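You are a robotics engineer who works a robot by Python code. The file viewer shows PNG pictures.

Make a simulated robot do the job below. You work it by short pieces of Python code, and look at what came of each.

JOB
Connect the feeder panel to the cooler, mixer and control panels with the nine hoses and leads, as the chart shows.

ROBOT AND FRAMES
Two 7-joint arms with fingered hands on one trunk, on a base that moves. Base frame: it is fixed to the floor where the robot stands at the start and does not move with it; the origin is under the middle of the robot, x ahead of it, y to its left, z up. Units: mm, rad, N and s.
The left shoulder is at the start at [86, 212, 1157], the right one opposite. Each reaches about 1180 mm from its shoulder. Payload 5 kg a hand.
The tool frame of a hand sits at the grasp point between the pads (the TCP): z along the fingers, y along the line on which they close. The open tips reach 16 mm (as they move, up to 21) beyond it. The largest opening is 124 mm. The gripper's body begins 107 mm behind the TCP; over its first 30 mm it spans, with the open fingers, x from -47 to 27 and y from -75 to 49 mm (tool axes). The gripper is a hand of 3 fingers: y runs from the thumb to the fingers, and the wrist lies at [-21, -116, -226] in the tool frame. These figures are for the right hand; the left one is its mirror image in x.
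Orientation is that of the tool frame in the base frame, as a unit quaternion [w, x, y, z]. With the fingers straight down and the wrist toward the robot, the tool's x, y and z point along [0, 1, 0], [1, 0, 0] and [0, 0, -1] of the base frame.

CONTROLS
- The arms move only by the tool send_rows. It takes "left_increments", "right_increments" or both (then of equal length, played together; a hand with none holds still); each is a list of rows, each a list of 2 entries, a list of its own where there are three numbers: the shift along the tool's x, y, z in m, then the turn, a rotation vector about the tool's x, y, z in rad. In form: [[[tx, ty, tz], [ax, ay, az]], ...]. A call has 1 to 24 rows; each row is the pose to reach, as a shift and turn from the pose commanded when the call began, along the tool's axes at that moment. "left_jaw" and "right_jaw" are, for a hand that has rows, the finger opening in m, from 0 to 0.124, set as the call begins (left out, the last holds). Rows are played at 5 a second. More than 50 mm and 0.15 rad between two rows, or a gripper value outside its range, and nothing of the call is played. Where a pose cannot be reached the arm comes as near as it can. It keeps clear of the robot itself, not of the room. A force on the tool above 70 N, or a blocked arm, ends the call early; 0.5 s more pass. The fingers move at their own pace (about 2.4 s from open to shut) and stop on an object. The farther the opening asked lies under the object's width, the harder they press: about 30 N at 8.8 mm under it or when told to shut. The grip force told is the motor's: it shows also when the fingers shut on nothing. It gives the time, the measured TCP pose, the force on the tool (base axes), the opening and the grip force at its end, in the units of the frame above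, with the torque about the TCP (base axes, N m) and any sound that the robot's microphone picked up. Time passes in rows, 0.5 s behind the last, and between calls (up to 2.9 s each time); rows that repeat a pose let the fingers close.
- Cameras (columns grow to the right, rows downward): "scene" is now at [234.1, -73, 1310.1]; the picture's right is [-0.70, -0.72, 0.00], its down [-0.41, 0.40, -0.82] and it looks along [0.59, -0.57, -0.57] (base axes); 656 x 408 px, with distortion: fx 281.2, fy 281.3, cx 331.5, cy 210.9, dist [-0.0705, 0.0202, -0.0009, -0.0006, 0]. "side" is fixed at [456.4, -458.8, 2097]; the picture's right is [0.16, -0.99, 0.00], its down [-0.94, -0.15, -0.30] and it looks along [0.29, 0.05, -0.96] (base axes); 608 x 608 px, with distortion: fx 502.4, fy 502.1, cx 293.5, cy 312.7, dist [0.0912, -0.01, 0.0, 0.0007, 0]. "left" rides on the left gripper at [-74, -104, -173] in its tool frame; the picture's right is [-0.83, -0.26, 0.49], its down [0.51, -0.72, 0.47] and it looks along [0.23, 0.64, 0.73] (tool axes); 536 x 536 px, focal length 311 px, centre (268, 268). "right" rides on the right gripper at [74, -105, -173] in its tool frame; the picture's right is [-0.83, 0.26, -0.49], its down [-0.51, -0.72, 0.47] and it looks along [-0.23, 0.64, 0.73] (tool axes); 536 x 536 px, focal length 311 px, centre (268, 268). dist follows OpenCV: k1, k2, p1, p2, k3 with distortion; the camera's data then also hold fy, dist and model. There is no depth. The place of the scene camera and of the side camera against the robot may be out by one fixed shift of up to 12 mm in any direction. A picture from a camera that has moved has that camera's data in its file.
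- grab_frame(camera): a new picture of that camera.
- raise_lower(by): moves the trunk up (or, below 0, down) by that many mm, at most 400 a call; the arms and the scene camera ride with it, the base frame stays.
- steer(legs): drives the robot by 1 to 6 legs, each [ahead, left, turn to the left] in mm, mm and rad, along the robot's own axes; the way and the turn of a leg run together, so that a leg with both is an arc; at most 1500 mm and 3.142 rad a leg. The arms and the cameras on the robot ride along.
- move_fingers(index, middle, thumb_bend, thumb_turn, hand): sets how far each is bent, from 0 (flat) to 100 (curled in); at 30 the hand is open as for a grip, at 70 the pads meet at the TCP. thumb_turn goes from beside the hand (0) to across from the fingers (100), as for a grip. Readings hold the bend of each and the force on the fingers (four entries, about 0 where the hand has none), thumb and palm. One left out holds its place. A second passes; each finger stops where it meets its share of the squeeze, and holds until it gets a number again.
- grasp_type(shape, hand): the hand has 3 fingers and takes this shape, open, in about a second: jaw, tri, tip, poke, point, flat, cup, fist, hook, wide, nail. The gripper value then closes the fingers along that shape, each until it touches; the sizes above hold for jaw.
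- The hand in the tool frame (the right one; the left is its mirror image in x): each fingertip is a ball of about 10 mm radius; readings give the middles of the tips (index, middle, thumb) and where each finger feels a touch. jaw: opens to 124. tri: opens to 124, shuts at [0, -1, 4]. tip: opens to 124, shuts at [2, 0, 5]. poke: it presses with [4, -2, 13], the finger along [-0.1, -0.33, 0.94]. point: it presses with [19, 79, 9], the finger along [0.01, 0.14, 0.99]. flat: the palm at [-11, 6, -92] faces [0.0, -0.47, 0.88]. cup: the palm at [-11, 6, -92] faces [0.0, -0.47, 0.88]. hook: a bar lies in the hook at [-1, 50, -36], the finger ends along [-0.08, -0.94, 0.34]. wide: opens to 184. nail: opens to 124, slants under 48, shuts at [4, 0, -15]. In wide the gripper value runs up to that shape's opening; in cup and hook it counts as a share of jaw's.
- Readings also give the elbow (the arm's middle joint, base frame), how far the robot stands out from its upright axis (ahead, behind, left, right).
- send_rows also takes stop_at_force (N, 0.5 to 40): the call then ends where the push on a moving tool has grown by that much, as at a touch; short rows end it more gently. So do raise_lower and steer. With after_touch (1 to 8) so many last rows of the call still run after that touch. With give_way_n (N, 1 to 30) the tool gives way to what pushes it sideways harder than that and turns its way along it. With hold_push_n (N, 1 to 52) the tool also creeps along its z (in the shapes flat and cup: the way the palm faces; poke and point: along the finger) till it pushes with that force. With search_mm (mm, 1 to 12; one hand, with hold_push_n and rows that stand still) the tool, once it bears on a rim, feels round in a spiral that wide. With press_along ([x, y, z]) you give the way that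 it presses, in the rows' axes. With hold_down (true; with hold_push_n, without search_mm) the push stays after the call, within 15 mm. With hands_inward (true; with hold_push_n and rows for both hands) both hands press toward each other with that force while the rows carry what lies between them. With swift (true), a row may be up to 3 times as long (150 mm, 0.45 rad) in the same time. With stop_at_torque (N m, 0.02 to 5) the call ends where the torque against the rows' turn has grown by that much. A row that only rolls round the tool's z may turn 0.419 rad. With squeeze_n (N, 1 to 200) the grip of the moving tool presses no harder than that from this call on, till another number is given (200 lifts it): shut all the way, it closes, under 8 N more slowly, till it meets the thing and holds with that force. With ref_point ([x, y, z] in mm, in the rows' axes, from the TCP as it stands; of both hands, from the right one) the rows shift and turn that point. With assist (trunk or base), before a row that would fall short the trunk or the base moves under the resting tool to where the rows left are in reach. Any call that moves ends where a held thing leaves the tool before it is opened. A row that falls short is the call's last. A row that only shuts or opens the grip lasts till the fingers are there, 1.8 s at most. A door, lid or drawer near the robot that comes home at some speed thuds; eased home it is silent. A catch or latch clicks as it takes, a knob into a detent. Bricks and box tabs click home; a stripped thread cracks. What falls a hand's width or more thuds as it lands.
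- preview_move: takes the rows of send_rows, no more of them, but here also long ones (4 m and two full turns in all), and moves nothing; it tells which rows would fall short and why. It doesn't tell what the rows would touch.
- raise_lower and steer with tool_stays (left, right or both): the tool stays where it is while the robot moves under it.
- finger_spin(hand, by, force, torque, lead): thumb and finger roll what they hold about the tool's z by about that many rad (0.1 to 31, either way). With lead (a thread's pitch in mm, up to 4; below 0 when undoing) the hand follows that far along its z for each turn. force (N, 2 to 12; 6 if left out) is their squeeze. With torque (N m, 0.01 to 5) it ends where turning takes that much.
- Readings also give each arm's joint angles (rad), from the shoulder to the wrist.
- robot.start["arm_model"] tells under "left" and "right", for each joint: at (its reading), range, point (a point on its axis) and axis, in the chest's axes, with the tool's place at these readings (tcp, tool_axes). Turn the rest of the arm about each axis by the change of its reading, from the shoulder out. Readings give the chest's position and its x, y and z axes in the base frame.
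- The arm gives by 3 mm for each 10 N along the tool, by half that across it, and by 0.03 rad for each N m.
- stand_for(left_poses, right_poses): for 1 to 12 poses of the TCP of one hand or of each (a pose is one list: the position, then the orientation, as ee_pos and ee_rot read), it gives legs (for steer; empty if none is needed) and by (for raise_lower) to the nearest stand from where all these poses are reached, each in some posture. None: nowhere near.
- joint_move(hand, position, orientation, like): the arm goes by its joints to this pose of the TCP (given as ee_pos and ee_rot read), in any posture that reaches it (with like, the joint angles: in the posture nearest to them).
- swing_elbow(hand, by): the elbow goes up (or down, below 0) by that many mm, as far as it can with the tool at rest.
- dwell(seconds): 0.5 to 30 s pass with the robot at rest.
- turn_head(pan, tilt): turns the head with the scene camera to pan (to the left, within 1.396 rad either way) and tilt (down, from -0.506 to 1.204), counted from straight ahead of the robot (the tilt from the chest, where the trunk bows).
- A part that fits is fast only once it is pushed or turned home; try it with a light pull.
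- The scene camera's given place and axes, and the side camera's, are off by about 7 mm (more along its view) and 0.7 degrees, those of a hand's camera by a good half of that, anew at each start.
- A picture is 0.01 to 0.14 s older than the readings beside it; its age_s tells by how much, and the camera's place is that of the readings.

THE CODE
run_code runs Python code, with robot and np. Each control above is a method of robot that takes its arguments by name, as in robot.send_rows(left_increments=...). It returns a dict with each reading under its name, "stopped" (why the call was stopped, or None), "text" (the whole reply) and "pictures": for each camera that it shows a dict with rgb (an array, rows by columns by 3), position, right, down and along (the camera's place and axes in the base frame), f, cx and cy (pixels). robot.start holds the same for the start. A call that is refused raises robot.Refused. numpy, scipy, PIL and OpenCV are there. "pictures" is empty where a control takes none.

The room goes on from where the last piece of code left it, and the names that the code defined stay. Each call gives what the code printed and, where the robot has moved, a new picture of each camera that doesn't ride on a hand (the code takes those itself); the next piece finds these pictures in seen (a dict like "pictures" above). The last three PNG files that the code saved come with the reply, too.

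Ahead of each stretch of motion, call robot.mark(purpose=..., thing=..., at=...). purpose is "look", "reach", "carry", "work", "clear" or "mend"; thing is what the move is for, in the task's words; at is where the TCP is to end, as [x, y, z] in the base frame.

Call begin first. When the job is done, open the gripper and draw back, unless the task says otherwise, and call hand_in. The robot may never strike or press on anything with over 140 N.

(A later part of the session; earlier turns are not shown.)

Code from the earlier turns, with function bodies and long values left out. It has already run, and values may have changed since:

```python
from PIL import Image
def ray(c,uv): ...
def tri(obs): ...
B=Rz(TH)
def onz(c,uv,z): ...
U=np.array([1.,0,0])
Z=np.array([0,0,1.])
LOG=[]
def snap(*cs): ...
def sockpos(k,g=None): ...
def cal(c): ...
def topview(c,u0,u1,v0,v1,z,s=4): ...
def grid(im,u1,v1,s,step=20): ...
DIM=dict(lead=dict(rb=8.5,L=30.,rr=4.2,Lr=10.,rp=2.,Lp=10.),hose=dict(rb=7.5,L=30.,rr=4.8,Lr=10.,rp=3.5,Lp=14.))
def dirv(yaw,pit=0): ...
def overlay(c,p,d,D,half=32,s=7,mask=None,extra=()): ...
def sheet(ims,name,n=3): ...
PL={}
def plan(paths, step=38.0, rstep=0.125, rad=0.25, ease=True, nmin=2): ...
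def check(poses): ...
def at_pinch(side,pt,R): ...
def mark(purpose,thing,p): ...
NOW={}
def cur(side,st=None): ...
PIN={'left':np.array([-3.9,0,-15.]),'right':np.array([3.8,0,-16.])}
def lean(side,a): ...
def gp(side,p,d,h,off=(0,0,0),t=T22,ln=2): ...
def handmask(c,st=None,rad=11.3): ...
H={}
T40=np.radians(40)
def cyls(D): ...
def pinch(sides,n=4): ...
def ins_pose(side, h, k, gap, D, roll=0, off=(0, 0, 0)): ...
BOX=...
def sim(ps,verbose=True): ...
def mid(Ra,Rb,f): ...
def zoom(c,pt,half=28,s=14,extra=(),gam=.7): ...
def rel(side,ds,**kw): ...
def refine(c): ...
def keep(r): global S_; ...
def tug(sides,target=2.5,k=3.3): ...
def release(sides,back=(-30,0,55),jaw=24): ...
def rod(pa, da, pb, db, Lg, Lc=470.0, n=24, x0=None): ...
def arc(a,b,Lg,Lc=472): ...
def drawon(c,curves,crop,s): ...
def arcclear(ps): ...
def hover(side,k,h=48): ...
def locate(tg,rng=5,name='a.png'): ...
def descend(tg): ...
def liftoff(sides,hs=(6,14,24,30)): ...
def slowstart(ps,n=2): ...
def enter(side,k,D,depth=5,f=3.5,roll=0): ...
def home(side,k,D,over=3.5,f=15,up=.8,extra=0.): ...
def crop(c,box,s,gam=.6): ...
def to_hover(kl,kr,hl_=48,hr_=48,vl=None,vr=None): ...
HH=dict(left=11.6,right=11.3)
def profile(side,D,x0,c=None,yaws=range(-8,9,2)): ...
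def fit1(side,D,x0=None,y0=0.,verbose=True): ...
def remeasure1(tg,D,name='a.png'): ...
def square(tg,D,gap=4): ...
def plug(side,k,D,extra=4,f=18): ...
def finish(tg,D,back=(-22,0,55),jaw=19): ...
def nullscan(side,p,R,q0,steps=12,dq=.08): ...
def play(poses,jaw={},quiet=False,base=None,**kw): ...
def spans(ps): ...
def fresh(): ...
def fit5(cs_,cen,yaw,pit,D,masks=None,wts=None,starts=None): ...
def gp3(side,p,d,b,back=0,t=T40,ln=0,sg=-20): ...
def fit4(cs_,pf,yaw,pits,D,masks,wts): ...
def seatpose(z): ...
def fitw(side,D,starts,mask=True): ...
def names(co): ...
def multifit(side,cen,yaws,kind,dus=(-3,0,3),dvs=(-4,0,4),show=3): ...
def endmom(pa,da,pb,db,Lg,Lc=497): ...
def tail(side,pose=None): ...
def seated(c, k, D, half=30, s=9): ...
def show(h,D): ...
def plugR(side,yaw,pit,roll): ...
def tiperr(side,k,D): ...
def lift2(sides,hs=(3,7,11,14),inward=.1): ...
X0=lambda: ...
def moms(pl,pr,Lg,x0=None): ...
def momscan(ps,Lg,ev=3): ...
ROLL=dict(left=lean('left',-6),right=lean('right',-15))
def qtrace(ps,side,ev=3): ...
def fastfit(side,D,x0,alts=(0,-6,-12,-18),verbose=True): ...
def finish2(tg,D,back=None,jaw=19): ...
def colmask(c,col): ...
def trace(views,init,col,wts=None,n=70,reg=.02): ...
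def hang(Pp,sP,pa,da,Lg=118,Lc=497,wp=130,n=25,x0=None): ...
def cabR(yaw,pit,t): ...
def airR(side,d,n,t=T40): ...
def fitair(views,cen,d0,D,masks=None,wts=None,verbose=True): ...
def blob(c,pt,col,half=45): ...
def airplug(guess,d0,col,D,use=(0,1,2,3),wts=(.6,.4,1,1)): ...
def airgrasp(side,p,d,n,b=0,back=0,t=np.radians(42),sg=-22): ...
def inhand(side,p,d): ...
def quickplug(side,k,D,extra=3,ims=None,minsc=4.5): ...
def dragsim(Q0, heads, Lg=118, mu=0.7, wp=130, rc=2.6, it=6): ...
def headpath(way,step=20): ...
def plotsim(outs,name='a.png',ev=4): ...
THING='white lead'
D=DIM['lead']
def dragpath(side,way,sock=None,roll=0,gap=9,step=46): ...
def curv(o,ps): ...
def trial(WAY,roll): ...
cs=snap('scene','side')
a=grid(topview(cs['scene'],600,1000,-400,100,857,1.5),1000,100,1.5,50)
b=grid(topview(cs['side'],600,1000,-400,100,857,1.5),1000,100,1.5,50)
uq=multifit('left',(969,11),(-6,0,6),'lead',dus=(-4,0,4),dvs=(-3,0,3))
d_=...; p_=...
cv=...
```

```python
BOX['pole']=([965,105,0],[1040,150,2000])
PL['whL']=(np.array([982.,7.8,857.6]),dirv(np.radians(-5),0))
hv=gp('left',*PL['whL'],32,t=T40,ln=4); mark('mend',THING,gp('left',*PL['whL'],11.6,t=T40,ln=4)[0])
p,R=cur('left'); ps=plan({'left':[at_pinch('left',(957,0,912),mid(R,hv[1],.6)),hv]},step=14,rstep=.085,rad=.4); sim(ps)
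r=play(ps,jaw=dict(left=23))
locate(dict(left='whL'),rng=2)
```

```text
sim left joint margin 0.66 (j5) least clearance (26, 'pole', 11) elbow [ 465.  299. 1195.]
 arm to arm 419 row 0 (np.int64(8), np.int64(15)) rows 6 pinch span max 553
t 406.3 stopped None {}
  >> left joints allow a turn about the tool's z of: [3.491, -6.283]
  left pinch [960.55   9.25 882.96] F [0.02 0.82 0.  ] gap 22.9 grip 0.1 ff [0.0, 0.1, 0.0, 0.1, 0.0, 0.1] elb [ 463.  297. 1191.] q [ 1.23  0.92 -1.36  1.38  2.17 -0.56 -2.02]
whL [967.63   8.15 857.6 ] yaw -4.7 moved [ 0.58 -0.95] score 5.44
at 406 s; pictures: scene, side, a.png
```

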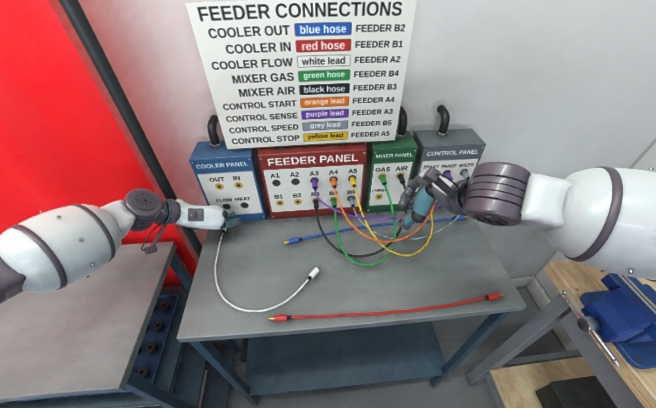

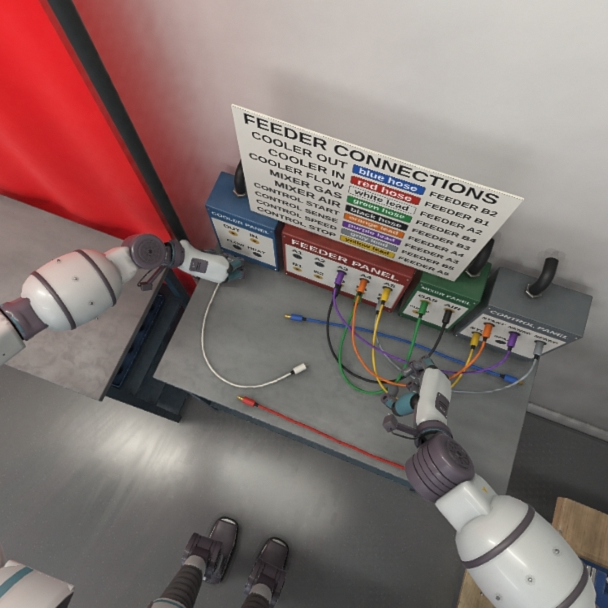

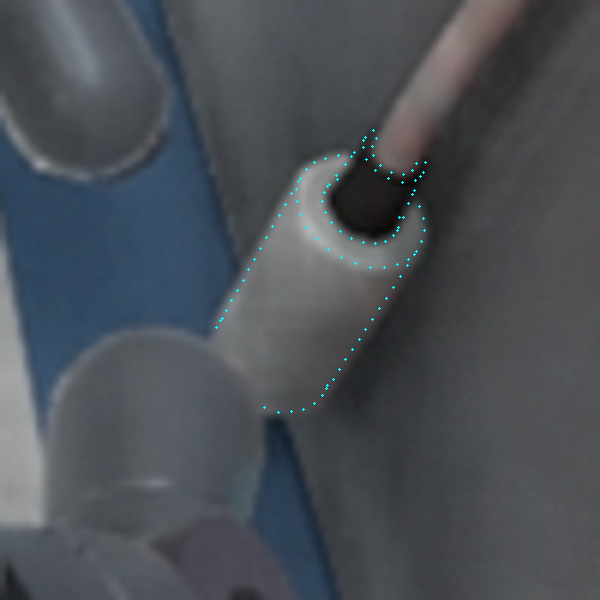

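```python
r=play(plan({'left':[gp('left',*PL['whL'],HH['left'],t=T40,ln=4)]},step=8),stop_at_force=5)
pinch(('left',),2)
mark('carry',THING,sockpos('FLOW')-U*25)
r=lift2(('left',),inward=.55)
H['left']=fastfit('left',D,X0(),alts=(2,-3)); ims=[H['left']]; ok=False
if H['left']['sc']>4.5 and H['left']['x'][2]<4.3:
    ROLL['left']=lean('left',-8); e=ins_pose('left',H['left'],'FLOW',7,D,ROLL['left'])
    ps=slowstart(plan({'left':[at_pinch('left',(951,-2,905),plugR('left',-2,8,-4)),e]},step=20,rstep=.09,rad=.4),2); sim(ps)
    r=play(ps,jaw=dict(left=0),squeeze_n=200)
    if not r['stopped']:
        ok=quickplug('left','FLOW',D,ims=ims,extra=3)
        if ok: finish2(dict(left='FLOW'),D,jaw=21)
print(ok); sheet([show(h,D) for h in ims],'a.png')
```

```text
t 408.0 stopped None {}
  >> left joints allow a turn about the tool's z of: [3.491, -6.283]
  left pinch [960.44   7.56 861.31] F [-0.27  1.68  2.5 ] gap 23.1 grip 0.1 ff [0.0, 0.0, 0.0, 0.1, 3.1, 0.0] elb [ 465.  294. 1181.] q [ 1.21  0.9  -1.36  1.35  2.19 -0.54 -2.06]
t 408.6 stopped None {}
  >> left joints allow a turn about the tool's z of: [3.491, -6.283]
  left pinch [960.18   8.36 861.64] F [ 1.79 -0.22  5.2 ] gap 23.7 grip 0.2 ff [0.0, 0.1, 0.0, 0.0, 4.0, 0.0] elb [ 465.  294. 1181.] q [ 1.21  0.9  -1.36  1.35  2.19 -0.54 -2.06]
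 tips left [array([957.61, -13.21, 862.21]), array([962.83,  30.17, 861.76])] touch [None, None, array([962.82,  23.47, 849.92])]
t 409.9 stopped None {}
  >> left joints allow a turn about the tool's z of: [3.491, -6.283]
  left pinch [960.53   8.2  861.57] F [ 1.45 -0.09  2.8 ] gap 11.0 grip 4.3 ff [3.4, 0.1, 0.1, 0.0, 3.3, 0.1] elb [ 465.  294. 1181.] q [ 1.21  0.9  -1.36  1.35  2.19 -0.54 -2.06]
 tips left [array([956.5 ,  -5.66, 861.48]), array([961.75,  26.04, 862.16])] touch [array([960.11,   1.43, 857.53]), None, array([961.01,  16.76, 857.81])]
t 411.4 stopped None {}
  >> left joints allow a turn about the tool's z of: [3.665, -6.283]
  left pinch [953.3    9.28 876.55] F [ 0.5 -0.4  0.1] gap 9.3 grip 3.0 ff [2.7, 0.1, 0.1, 0.0, 2.4, 0.0] elb [ 436.  308. 1169.] q [ 1.11  0.95 -1.25  1.44  2.22 -0.45 -2.2 ]
left s -21.8 y 0.9 below 3.6 slant 38.8 yaw -0.4 scores [(39, np.float64(6.0)), (39, np.float64(6.0))]
 sim left joint margin 0.64 (j5) least clearance (35, 'pole', 11) elbow [ 496.  304. 1283.]
 arm to arm 419 row 6 (np.int64(8), np.int64(15)) rows 7 pinch span max 552
t 413.7 stopped None {}
  >> left joints allow a turn about the tool's z of: [3.316, -0.175]
  left pinch [951.2  -11.72 924.09] F [0.49 0.11 0.2 ] gap 6.8 grip 13.8 ff [13.2, 0.0, 0.0, 0.1, 13.1, 0.0] elb [ 489.  303. 1265.] q [ 1.51  0.94 -1.68  1.58  1.61 -0.47 -1.34]
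left s -23.2 y -0.2 below 3.5 slant 39.1 yaw 0.5 scores [(39, np.float64(5.8)), (39, np.float64(5.8)), (33, np.float64(5.2))]
  left FLOW tip-socket [-8.69  0.25 -2.73] yaw -0.8 pitch -0.5
t 415.7 stopped stopped in row 6 (left hand): the force on the tool changed by as much as was asked; the commanded pose now lies on the row's line, as far along as the tool got {}
  >> left joints allow a turn about the tool's z of: [3.316, -0.175]
  >> stopped in row 6 (left hand): the force on the tool changed by as much as was asked; the commanded pose now lies on the row's line, as far along as the tool got
  left pinch [964.37 -11.41 927.2 ] F [0.14 0.75 0.4 ] gap 7.8 grip 21.2 ff [16.8, 0.1, 0.0, 0.0, 17.7, 0.1] elb [ 492.  297. 1260.] q [ 1.51  0.92 -1.66  1.54  1.63 -0.47 -1.37]
  left FLOW tip-socket [4.49 0.81 0.68] yaw -0.3 pitch 0.0
left s -23.3 y 0.1 below 3.6 slant 40.6 yaw 0.2 scores [(41, np.float64(5.8)), (36, np.float64(5.7)), (27, np.float64(4.0))]
  left FLOW tip-socket [ 3.92  0.81 -1.17] yaw 0.2 pitch -1.4
t 417.2 stopped None {'heard': 'snap'}
  >> left joints allow a turn about the tool's z of: [3.316, -0.175]
  >> heard: snap
  left pinch [971.52 -12.58 927.74] F [-10.     3.12  -1.8 ] gap 8.0 grip 30.2 ff [25.4, 0.1, 0.1, 0.0, 27.9, 0.0] elb [ 494.  300. 1261.] q [ 1.5   0.92 -1.66  1.54  1.58 -0.42 -1.35]
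  left FLOW tip-socket [11.3  -0.22  1.03] yaw 0.4 pitch 1.4
t 418.1 stopped None {}
  >> left joints allow a turn about the tool's z of: [3.316, -0.175]
  left pinch [970.6  -12.46 927.11] F [ 5.05  3.57 -1.  ] gap 6.2 grip 29.7 ff [21.8, 0.1, 0.0, 0.1, 25.1, 0.1] elb [ 491.  300. 1260.] q [ 1.5   0.93 -1.66  1.55  1.57 -0.42 -1.33]
  left FLOW tip-socket [10.76 -0.13  1.47] yaw 1.0 pitch 3.1
stayed home True
{'left': 8.6}
{'left': 21.2}
t 421.7 stopped None {}
  >> left joints allow a turn about the tool's z of: [3.316, -5.061]
  left pinch [950.08 -20.   979.62] F [ 0.15  0.24 -0.2 ] gap 21.2 grip 0.1 ff [0.1, 0.0, 0.1, 0.0, 0.0, 0.0] elb [ 478.  315. 1281.] q [ 1.56  0.98 -1.66  1.67  1.49 -0.47 -1.21]
True
at 422 s; pictures: scene, side, a.png
```

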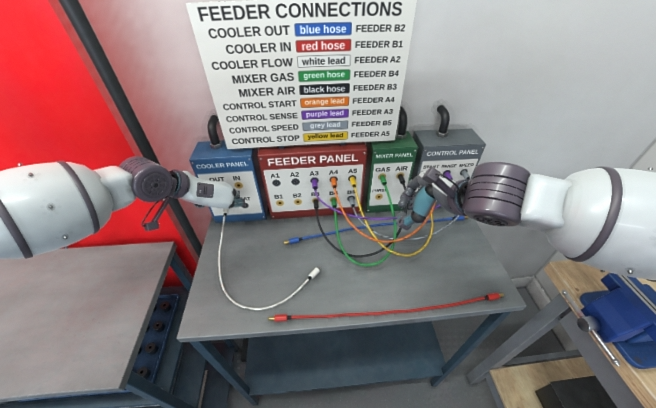

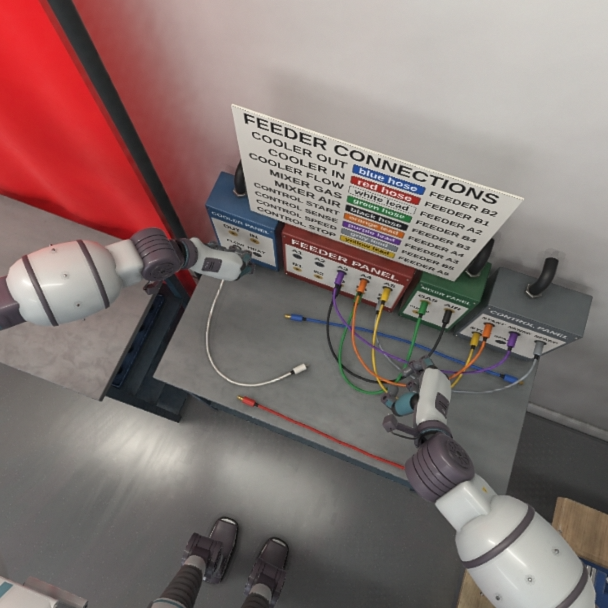

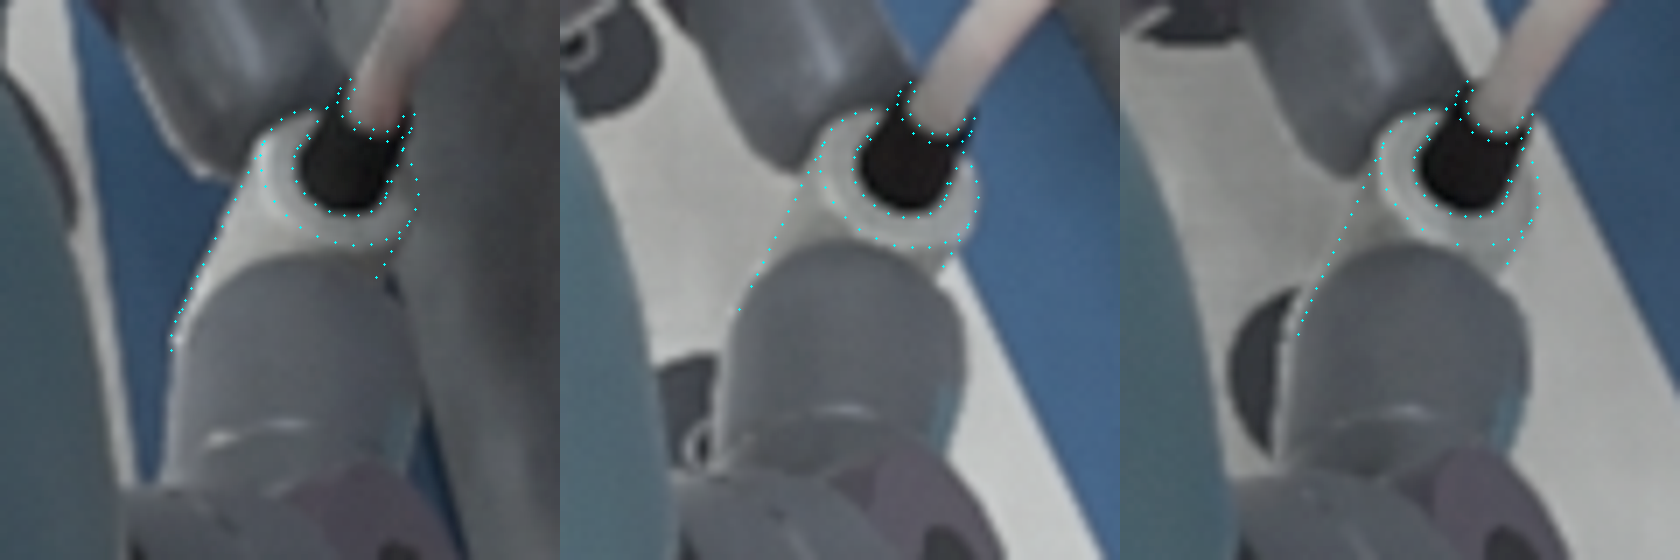

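```python
cs=snap('scene','side'); im=seated(NOW['left'],'FLOW',D); sheet([im,NOW['left']['rgb']],'b.png')
Dh=DIM['hose']; H0={s_:dict(H[s_]) for s_ in H}
for a,b in(('OUT','B2'),('IN','B1')):
  for rl,rr in((0,0),(-15,0),(-25,10),(-35,15)):
    m_,Q=moms(ins_pose('left',H['left'],a,0,Dh,lean('left',rl)),ins_pose('right',H['right'],b,0,Dh,lean('right',rr)),150); print(a,rl,rr,np.round(m_,1),np.round(Q[12]))
m_,Q=moms(ins_pose('left',H['left'],'B3',0,Dh,0),ins_pose('right',H['right'],'AIR',0,Dh,0),150); print('black',np.round(m_,1))
m_,Q=moms(ins_pose('left',H['left'],'B4',0,Dh,0),ins_pose('right',H['right'],'GAS',0,Dh,0),150); print('green',np.round(m_,1))
Qb=np.array([[np.interp(v,[-745,-520,-400,-235],[934,932,922,900]),v,853.4] for v in np.linspace(-237,-733,21)]+[[935,-773,857.4]])
way=[(897,-221,858,107,0),(875,-150,895,105,15),(830,-10,925,100,22),(790,170,905,95,15),(790,340,895,75,12),(840,190,900,25,12),(900,45,880,-3,8),(925,35,860,-5,0)]
outs=[(dragsim(Qb,headpath(way),Lg=150,mu=mu,wp=90,rc=3.4),col) for mu,col in((.5,(255,0,0)),(1.,(0,0,255)))]
for o,c in outs: print(np.round(o[-1][-2:]))
plotsim(outs)
```

```text
FLOW offset [-0.25 -0.1   0.2 ] [2.66 3.38] -501
OUT 0 0 [ 7.9 -0.3  7.   1.9] [ 766. -101.  895.]
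OUT -15 0 [7.7 1.8 7.  1.9] [ 766. -101.  895.]
OUT -25 10 [7.2 3.1 7.2 0.6] [ 766. -101.  895.]
OUT -35 15 [ 6.6  4.3  7.2 -0. ] [ 766. -101.  895.]
IN 0 0 [ 4.9 -5.6  9.6 -3. ] [748. -89. 892.]
IN -15 0 [ 6.2 -4.1  9.6 -3. ] [748. -89. 892.]
IN -25 10 [ 6.8 -3.   9.  -4.6] [748. -89. 892.]
IN -35 15 [ 7.2 -1.8  8.5 -5.4] [748. -89. 892.]
black [6.2 4.  8.3 2.1]
green [ 8.6 -1.8  6.3 -4.3]
[[ 791. -300.  855.]
 [ 814. -332.  856.]]
[[ 870. -232.  855.]
 [ 904. -253.  856.]]
at 422 s; pictures: b.png, a.png
```

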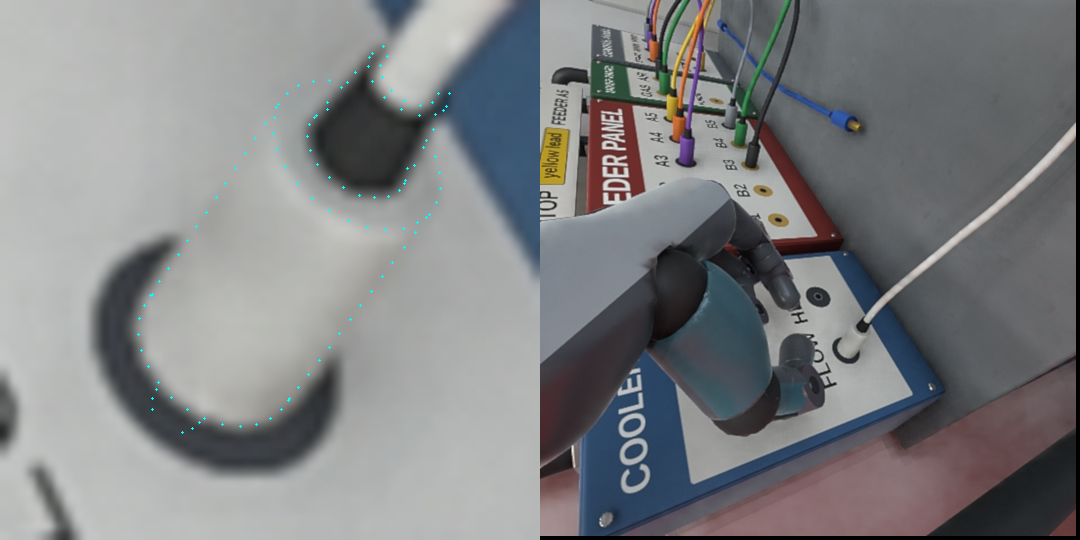

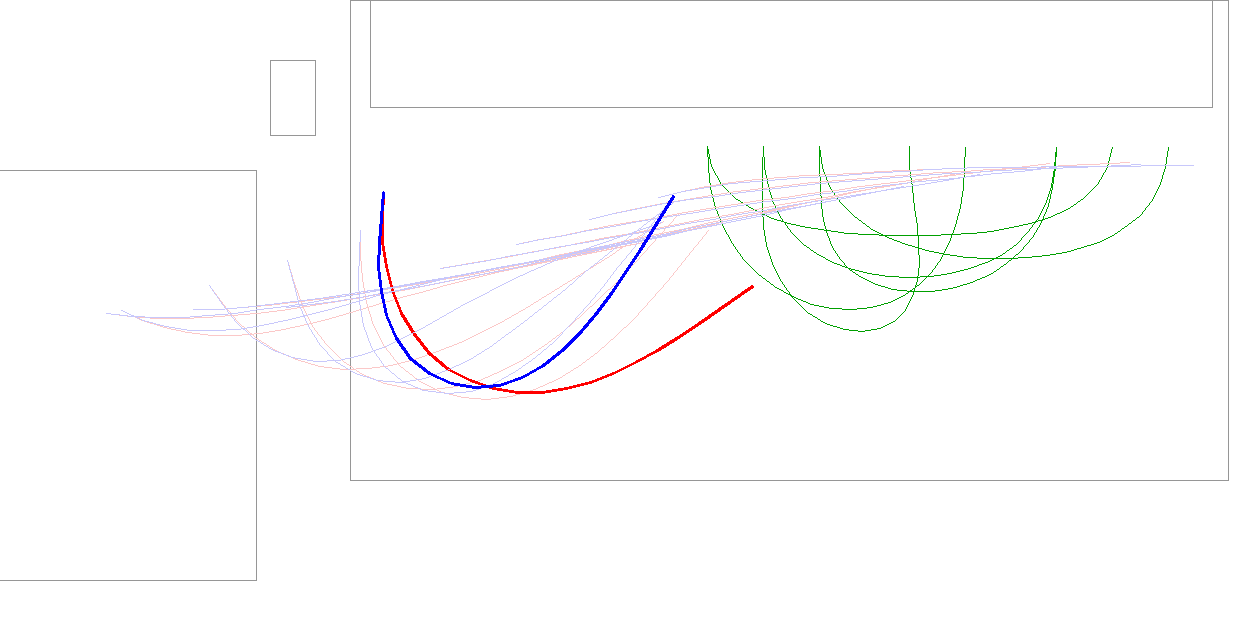

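```python
THING='blue hose'; D=DIM['hose']
sheet([crop(cs['scene'],(145,220,205,280),9),crop(cs['side'],(140,228,200,288),9)],'b.png')
uq=multifit('left',(895,-214),(101,107),'hose',dus=(-3,0,3),dvs=(-4,0,4),show=1); PL['blL']=uq[0][1:]
T15=np.radians(16)
hl=gp('left',*PL['blL'],45,t=T15,ln=4); p,R=cur('left')
ps=plan({'left':[at_pinch('left',(905,-95,985),mid(R,hl[1],.4)),at_pinch('left',(893,-205,945),mid(R,hl[1],.9)),hl]},step=42,rstep=.135,rad=.4)
print(len(ps['left']),check(ps).split('\n')[0]); sim(ps); arcclear(ps); qtrace(ps,'left',3)
```

```text
4.76 [ 892.18 -214.38  857.4 ] yaw 101.4 s 164.1 lat -95.1
15 every row is in reach
 sim left joint margin 0.34 (j6) least clearance (49, 'panel', 8) elbow [ 555.  106. 1087.]
 arm to arm 104 row 14 (np.int64(9), np.int64(15)) rows 15 pinch span max 488
 arcs left {'purple': (27, 14, 7)}
0 [ 1.57  0.98 -1.67  1.71  1.32 -0.46 -0.97] [ 478.  317. 1287.]
3 [ 1.42  0.95 -1.51  1.86  0.66 -0.69 -0.07] [ 479.  307. 1246.]
6 [ 1.3   0.83 -1.38  1.92  0.4  -1.05  0.41] [ 502.  268. 1197.]
9 [ 1.23  0.66 -1.32  1.88  0.29 -1.38  0.76] [ 535.  206. 1152.]
12 [ 1.17  0.49 -1.26  1.77  0.25 -1.64  1.05] [ 556.  135. 1111.]
14 [ 1.13  0.42 -1.25  1.68  0.21 -1.67  1.17] [ 555.  106. 1087.]
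at 422 s; pictures: scene, side, b.png, a.png
```

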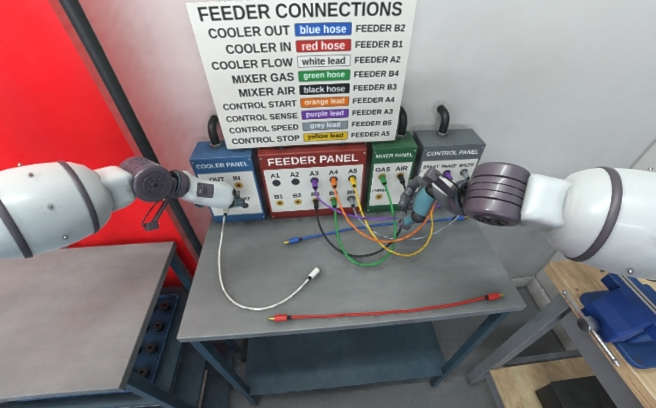

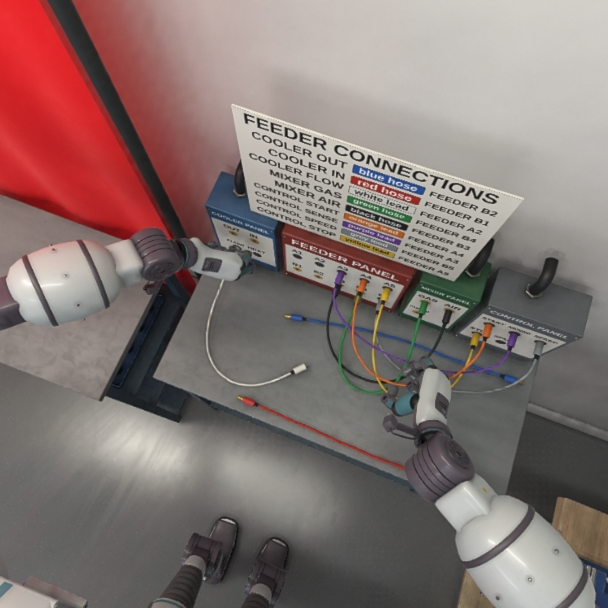

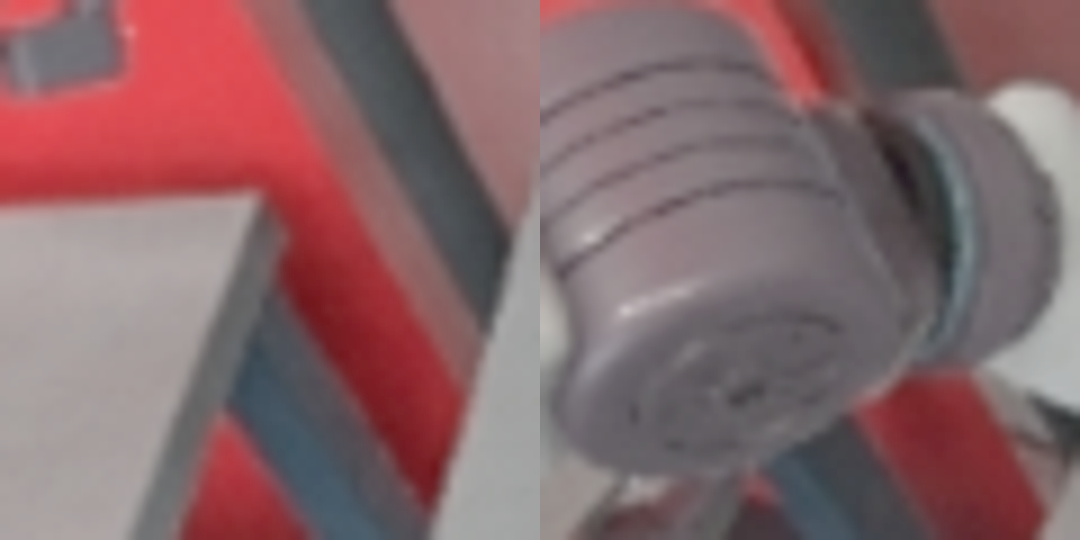

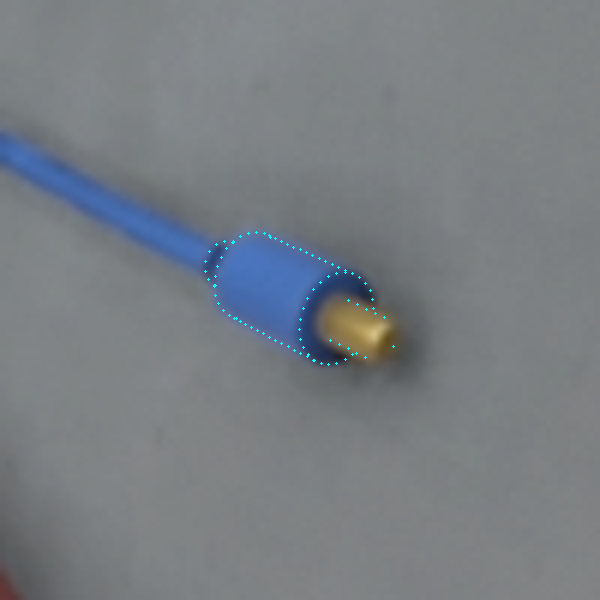

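```python
mark('reach',THING,hl[0]); r=play(ps,jaw=dict(left=23))
locate(dict(left='blL'),rng=3)
cs=snap('scene','side')
sheet([crop(cs['scene'],(145,220,205,280),9),crop(cs['side'],(140,228,200,288),9)],'b.png')
```

```text
t 425.1 stopped None {}
  >> left joints allow a turn about the tool's z of: [4.014, -1.745]
  left pinch [ 893.59 -221.17  896.22] F [0.29 0.06 0.2 ] gap 22.5 grip 0.0 ff [0.1, 0.0, 0.0, 0.0, 0.1, 0.0] elb [ 551.  105. 1082.] q [ 1.11  0.42 -1.23  1.68  0.2  -1.68  1.15]
blL [ 891.82 -212.07  857.4 ] yaw 103.4 moved [-0.36  2.31] score 4.47
at 425 s; pictures: scene, side, a.png, b.png
```

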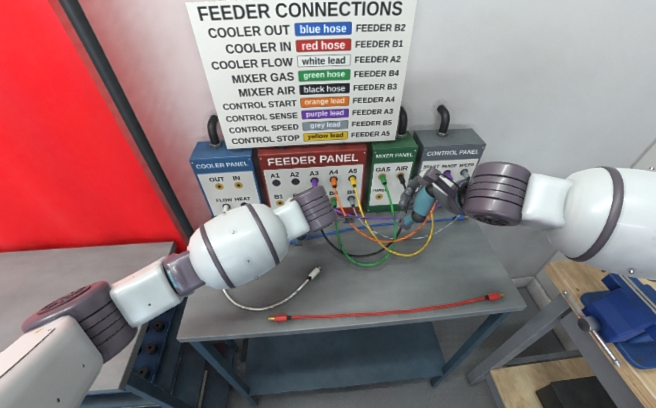

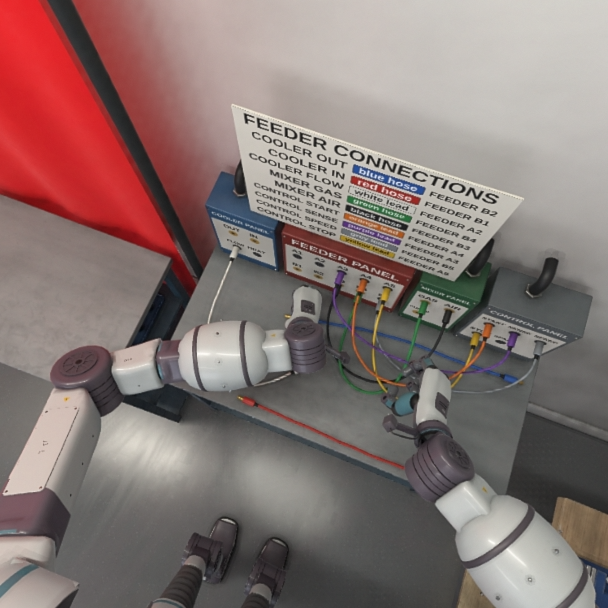

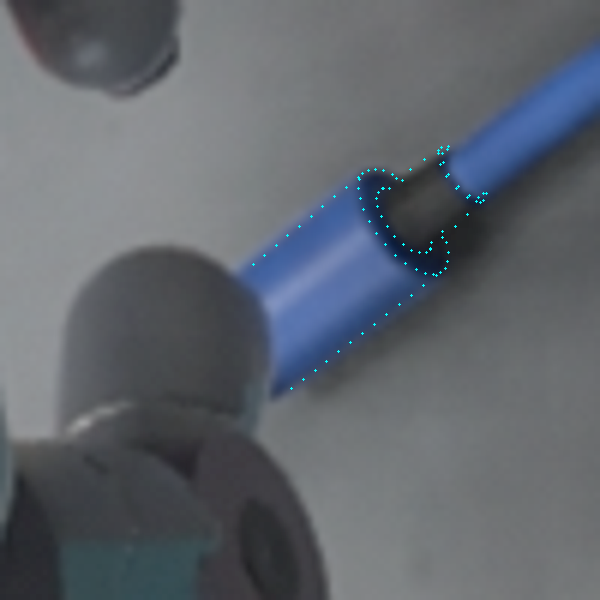

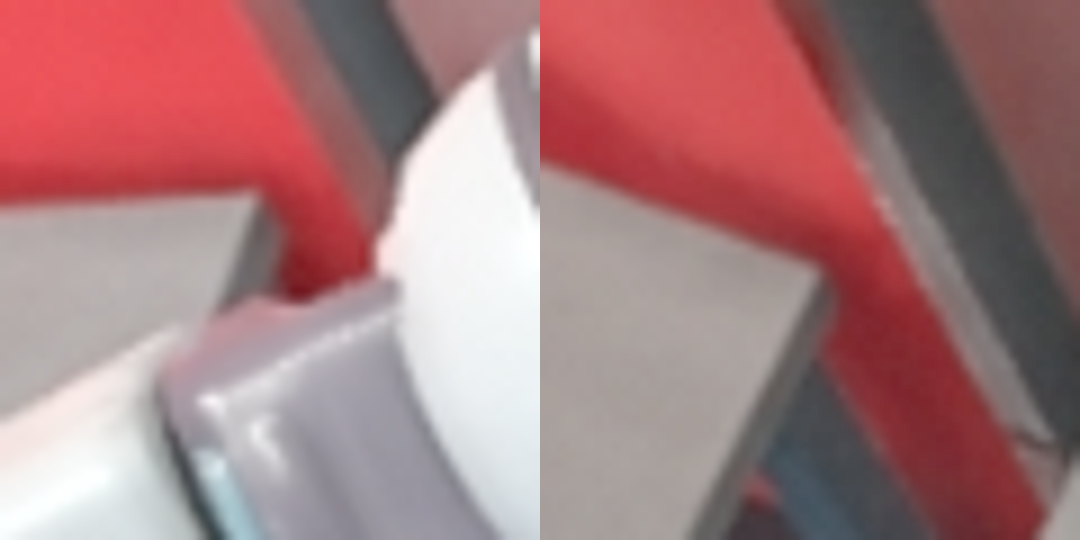

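```python
t_=tri([(cal(cs['scene']),(173.6,240.6)),(cal(cs['side']),(171.2,257.3))]); print(t_); c0=B.T@(t_[0] if isinstance(t_,tuple) else t_); print(c0)
a=grid(topview(cs['scene'],400,1000,0,700,850,1),1000,700,1,50); b=grid(topview(cs['side'],400,1000,0,700,850,1),1000,700,1,50)
Image.fromarray(np.hstack([a,b])).save('a.png')
```

```text
(array([941.51, -40.92, 851.52]), [0.7, 0.7])
[928.31 162.34 851.52]
at 425 s; pictures: a.png
```

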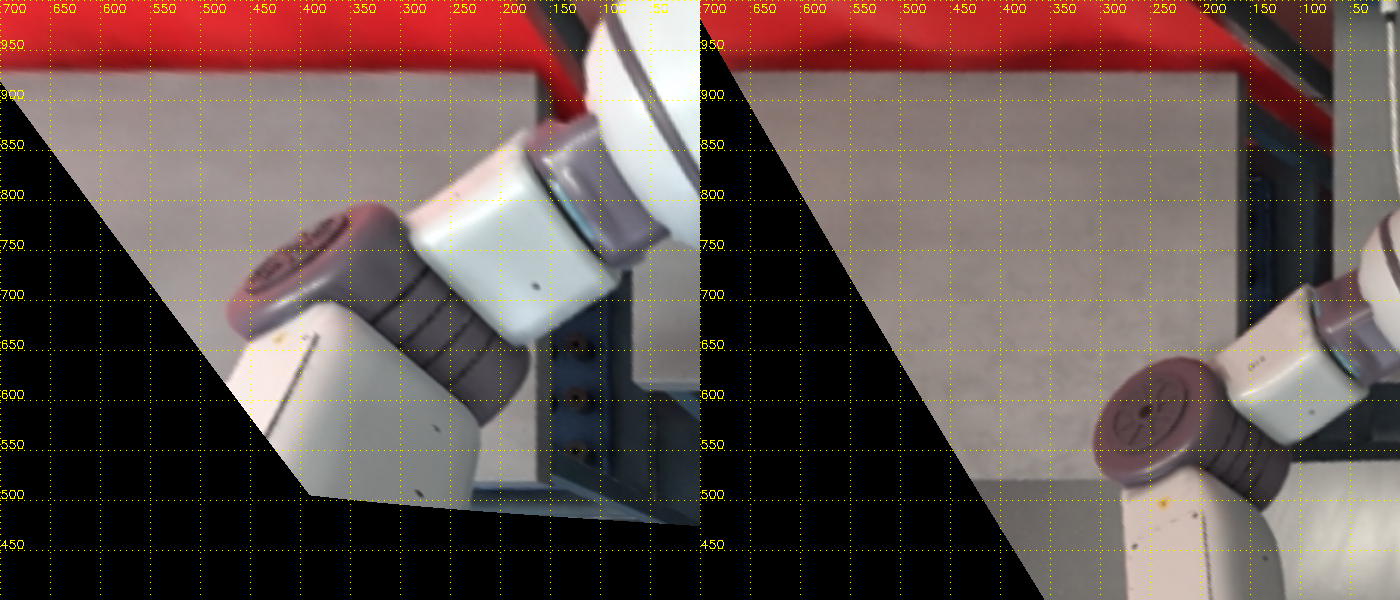

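```python
SG=-18.
w={'left':[gp('left',*PL['blL'],25,t=T15,ln=4),gp('left',*PL['blL'],11.3,t=T15,ln=4)]}; SG=-22.
r=play(plan(w,step=11,rad=.3),stop_at_force=5)
pinch(('left',),2)
p,R=cur('left'); H['left']=dict(a=R.T@(PL['blL'][0]-p),d=R.T@PL['blL'][1])
WB=[(880,-145,905,101,14,4),(860,-10,935,97,20,4),(851,150,910,94,14,4),(848,290,880,92,5,4),(848,328,869,92,1,4)]
PL['blR']=(np.array([893.,-228,857.4]),dirv(np.radians(-84),0)); hr=hover('right','blR',56); pr,Rr=cur('right'); a=pr+Rr@PIN['right']
def bluepath():
    return plan({'left':[at_pinch('left',x[:3],plugR('left',*x[3:])) for x in WB],
      'right':[at_pinch('right',(790,-470,1075),mid(Rr,hr[1],.05)),at_pinch('right',(815,-400,1085),mid(Rr,hr[1],.25)),at_pinch('right',(860,-255,1050),mid(Rr,hr[1],.65)),at_pinch('right',(888,-208,950),mid(Rr,hr[1],.95)),hr]},step=42,rstep=.13,rad=.45)
ps=bluepath(); print(len(ps['left']),check(ps).split('\n')[0]); sim(ps); arcclear(ps); qtrace(ps,'right',3); qtrace(ps,'left',4)
Image.fromarray(crop(NOW['left'],(200,240,340,380),5)).save('a.png')
```

```text
t 427.0 stopped None {}
  >> left joints allow a turn about the tool's z of: [4.014, -0.524]
  left pinch [ 891.88 -215.59  863.65] F [ 0.07 -0.8  -0.2 ] gap 22.5 grip 0.1 ff [0.0, 0.0, 0.1, 0.0, 0.1, 0.0] elb [ 542.  101. 1066.] q [ 1.08  0.41 -1.23  1.64  0.16 -1.65  1.18]
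t 427.9 stopped None {}
  >> left joints allow a turn about the tool's z of: [4.014, -1.571]
  left pinch [ 891.95 -215.52  861.65] F [0.15 0.24 1.8 ] gap 22.4 grip 0.1 ff [0.4, 0.1, 0.0, 0.0, 1.2, 0.1] elb [ 541.   98. 1064.] q [ 1.07  0.41 -1.23  1.64  0.16 -1.65  1.18]
 tips left [array([ 914.27, -211.62,  862.13]), array([ 869.94, -220.24,  862.4 ])] touch [array([ 908.96, -213.49,  850.63]), None, array([ 878.98, -223.06,  850.65])]
t 429.0 stopped None {}
  >> left joints allow a turn about the tool's z of: [4.014, -1.571]
  left pinch [ 891.97 -215.43  860.89] F [0.45 0.3  1.  ] gap 12.1 grip 4.6 ff [2.9, 0.0, 0.0, 0.0, 2.0, 0.0] elb [ 541.  100. 1066.] q [ 1.07  0.41 -1.23  1.64  0.16 -1.65  1.19]
 tips left [array([ 906.11, -214.46,  861.64]), array([ 874.64, -219.79,  861.22])] touch [array([ 899.35, -215.91,  857.33]), None, array([ 883.55, -217.83,  861.31])]
16 every row is in reach
 sim left joint margin 0.22 (j6) least clearance (45, 'ltable', 11) elbow [ 323.  385. 1242.]
 sim right joint margin 0.24 (j4) least clearance (58, 'panel', 8) elbow [ 662. -513. 1221.]
 arm to arm 123 row 0 (np.int64(5), np.int64(12)) rows 16 pinch span max 537
 arcs left {}
 arcs right {}
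0 [ 1.32  1.22 -1.33  2.27  0.65 -1.03  1.78] [ 388. -921. 1272.]
3 [ 1.39  1.08 -1.34  2.25  0.66 -1.22  1.7 ] [ 445. -890. 1263.]
6 [ 1.49  0.82 -1.42  2.15  0.63 -1.49  1.58] [ 544. -808. 1255.]
9 [ 1.58  0.49 -1.57  1.93  0.59 -1.71  1.42] [ 634. -673. 1261.]
12 [ 1.58  0.25 -1.74  1.66  0.52 -1.76  1.26] [ 663. -565. 1250.]
15 [ 1.53  0.14 -1.84  1.49  0.47 -1.72  1.19] [ 662. -513. 1221.]
0 [ 1.1   0.43 -1.25  1.66  0.16 -1.69  1.14] [ 544.  110. 1074.]
4 [ 1.16  0.67 -1.3   1.83  0.18 -1.75  0.94] [ 517.  211. 1128.]
8 [ 1.11  0.97 -1.26  1.89  0.25 -1.45  0.89] [ 428.  316. 1175.]
12 [ 1.04  1.21 -1.22  1.75  0.4  -0.97  0.84] [ 345.  374. 1226.]
15 [ 1.03  1.27 -1.22  1.6   0.57 -0.71  0.74] [ 323.  385. 1242.]
at 429 s; pictures: scene, side, a.png
```

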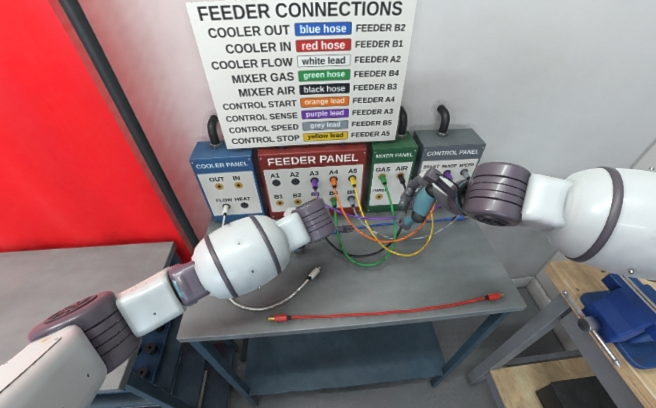

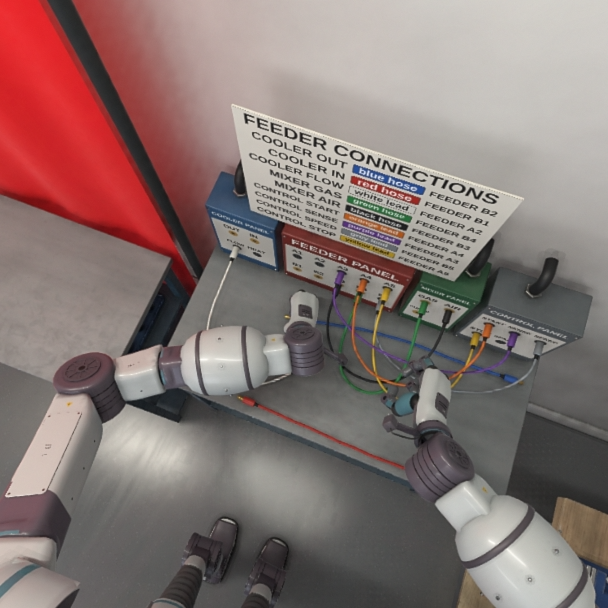

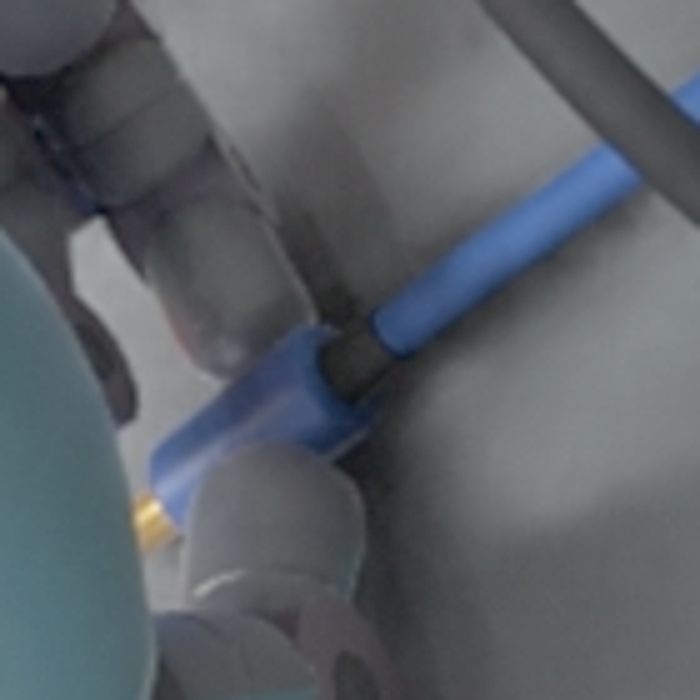

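```python
ps=bluepath(); p,R=cur('left')
ps={'left':[(p+Z*h,R) for h in(2,5,9)]+[(a+Z*max(0,6-2*i),b) for i,(a,b) in enumerate(ps['left'])],'right':[cur('right')]*3+ps['right']}
mark('carry',THING,ps['left'][-1][0]); r=play(ps,jaw=dict(left=0,right=23),squeeze_n=200)
Image.fromarray(np.hstack([NOW['left']['rgb'],NOW['right']['rgb']])).save('a.png')
```

```text
t 433.8 stopped None {}
  >> left joints allow a turn about the tool's z of: [3.316, -2.618]
  >> right joints allow a turn about the tool's z of: [1.571, -2.793]
  left pinch [847.8  327.52 870.76] F [ 0.29  0.06 -0.1 ] gap 7.3 grip 13.3 ff [10.5, 0.1, 0.0, 0.1, 12.4, 0.0] elb [ 327.  385. 1242.] q [ 1.02  1.27 -1.22  1.61  0.56 -0.72  0.74]
  right pinch [ 890.14 -207.27  905.05] F [-0.25  0.66 -0.4 ] gap 23.1 grip 0.0 ff [0.1, 0.0, 0.0, 0.1, 0.0, 0.0] elb [ 661. -515. 1219.] q [ 1.53  0.14 -1.84  1.49  0.46 -1.73  1.19]
at 434 s; pictures: scene, side, a.png
```

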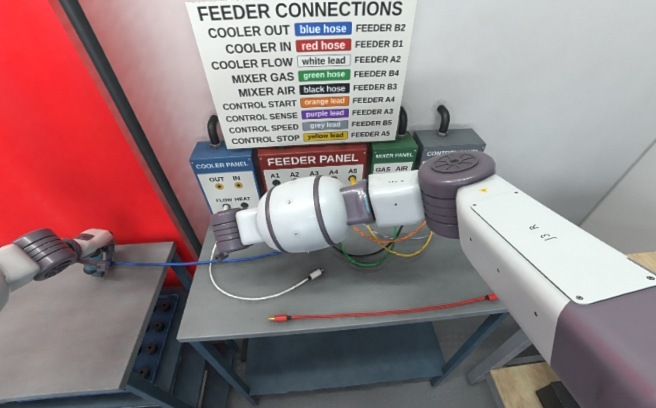

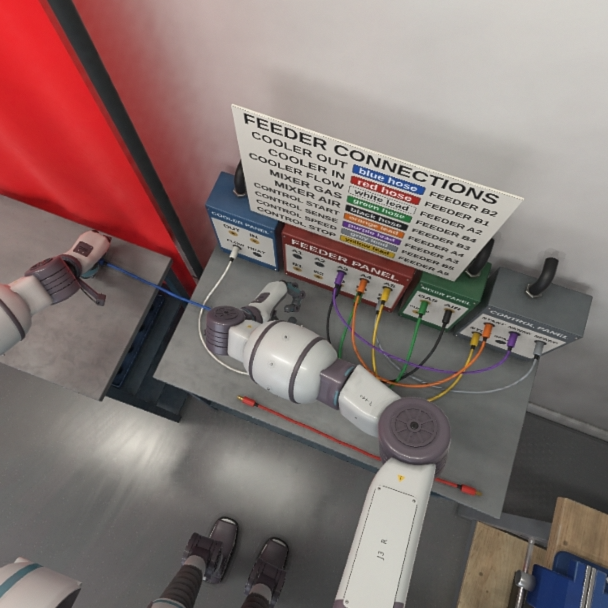

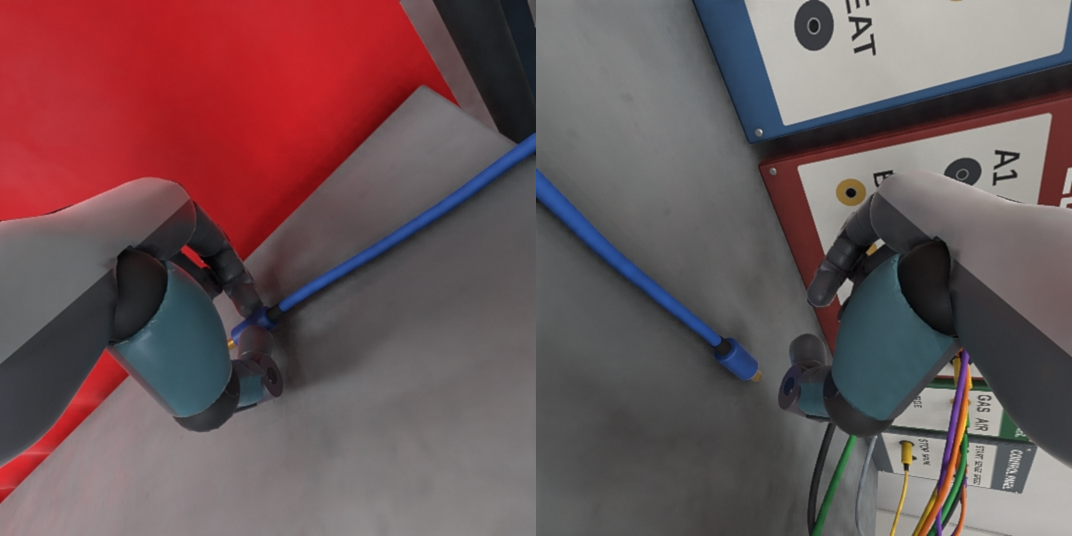

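```python
cs=snap('scene','side')
g=B.T@onz(cal(NOW['right']),(202,358),859) if False else None
o,d=ray(cal(NOW['right']),(202,358)); g=B.T@(o+d*(858-o[2])/d[2]); print(g)
p_,d_=fit4([NOW['right']],g+15*dirv(np.radians(-80),0),np.radians(-80),(0,-5,-10,-15),D,[handmask(NOW['right'])],[1]); print(p_,d_)
sheet([overlay(NOW['right'],p_,d_,D,50,6)],'a.png')
a=grid(topview(cs['scene'],600,1000,-400,400,857,1.2),1000,400,1.2,50); b=grid(topview(cs['side'],600,1000,-400,400,857,1.2),1000,400,1.2,50)
Image.fromarray(np.vstack([a,b])).save('b.png')
```

```text
[ 862.88 -213.14  858.  ]
  -520 [ 864.11 -227.45] [-80.54   0.91]
  -520 [ 864.11 -227.44] [-80.54   0.92]
  -520 [ 864.12 -227.47] [-80.55   0.9 ]
  -520 [ 864.12 -227.47] [-80.55   0.88]
  -520 [ 864.13 -227.45] [-80.52   0.9 ]
  -520 [ 864.1  -227.43] [-80.55   0.91]
[ 864.11 -227.45  857.88] [ 0.16 -0.99  0.02]
at 434 s; pictures: a.png, b.png
```

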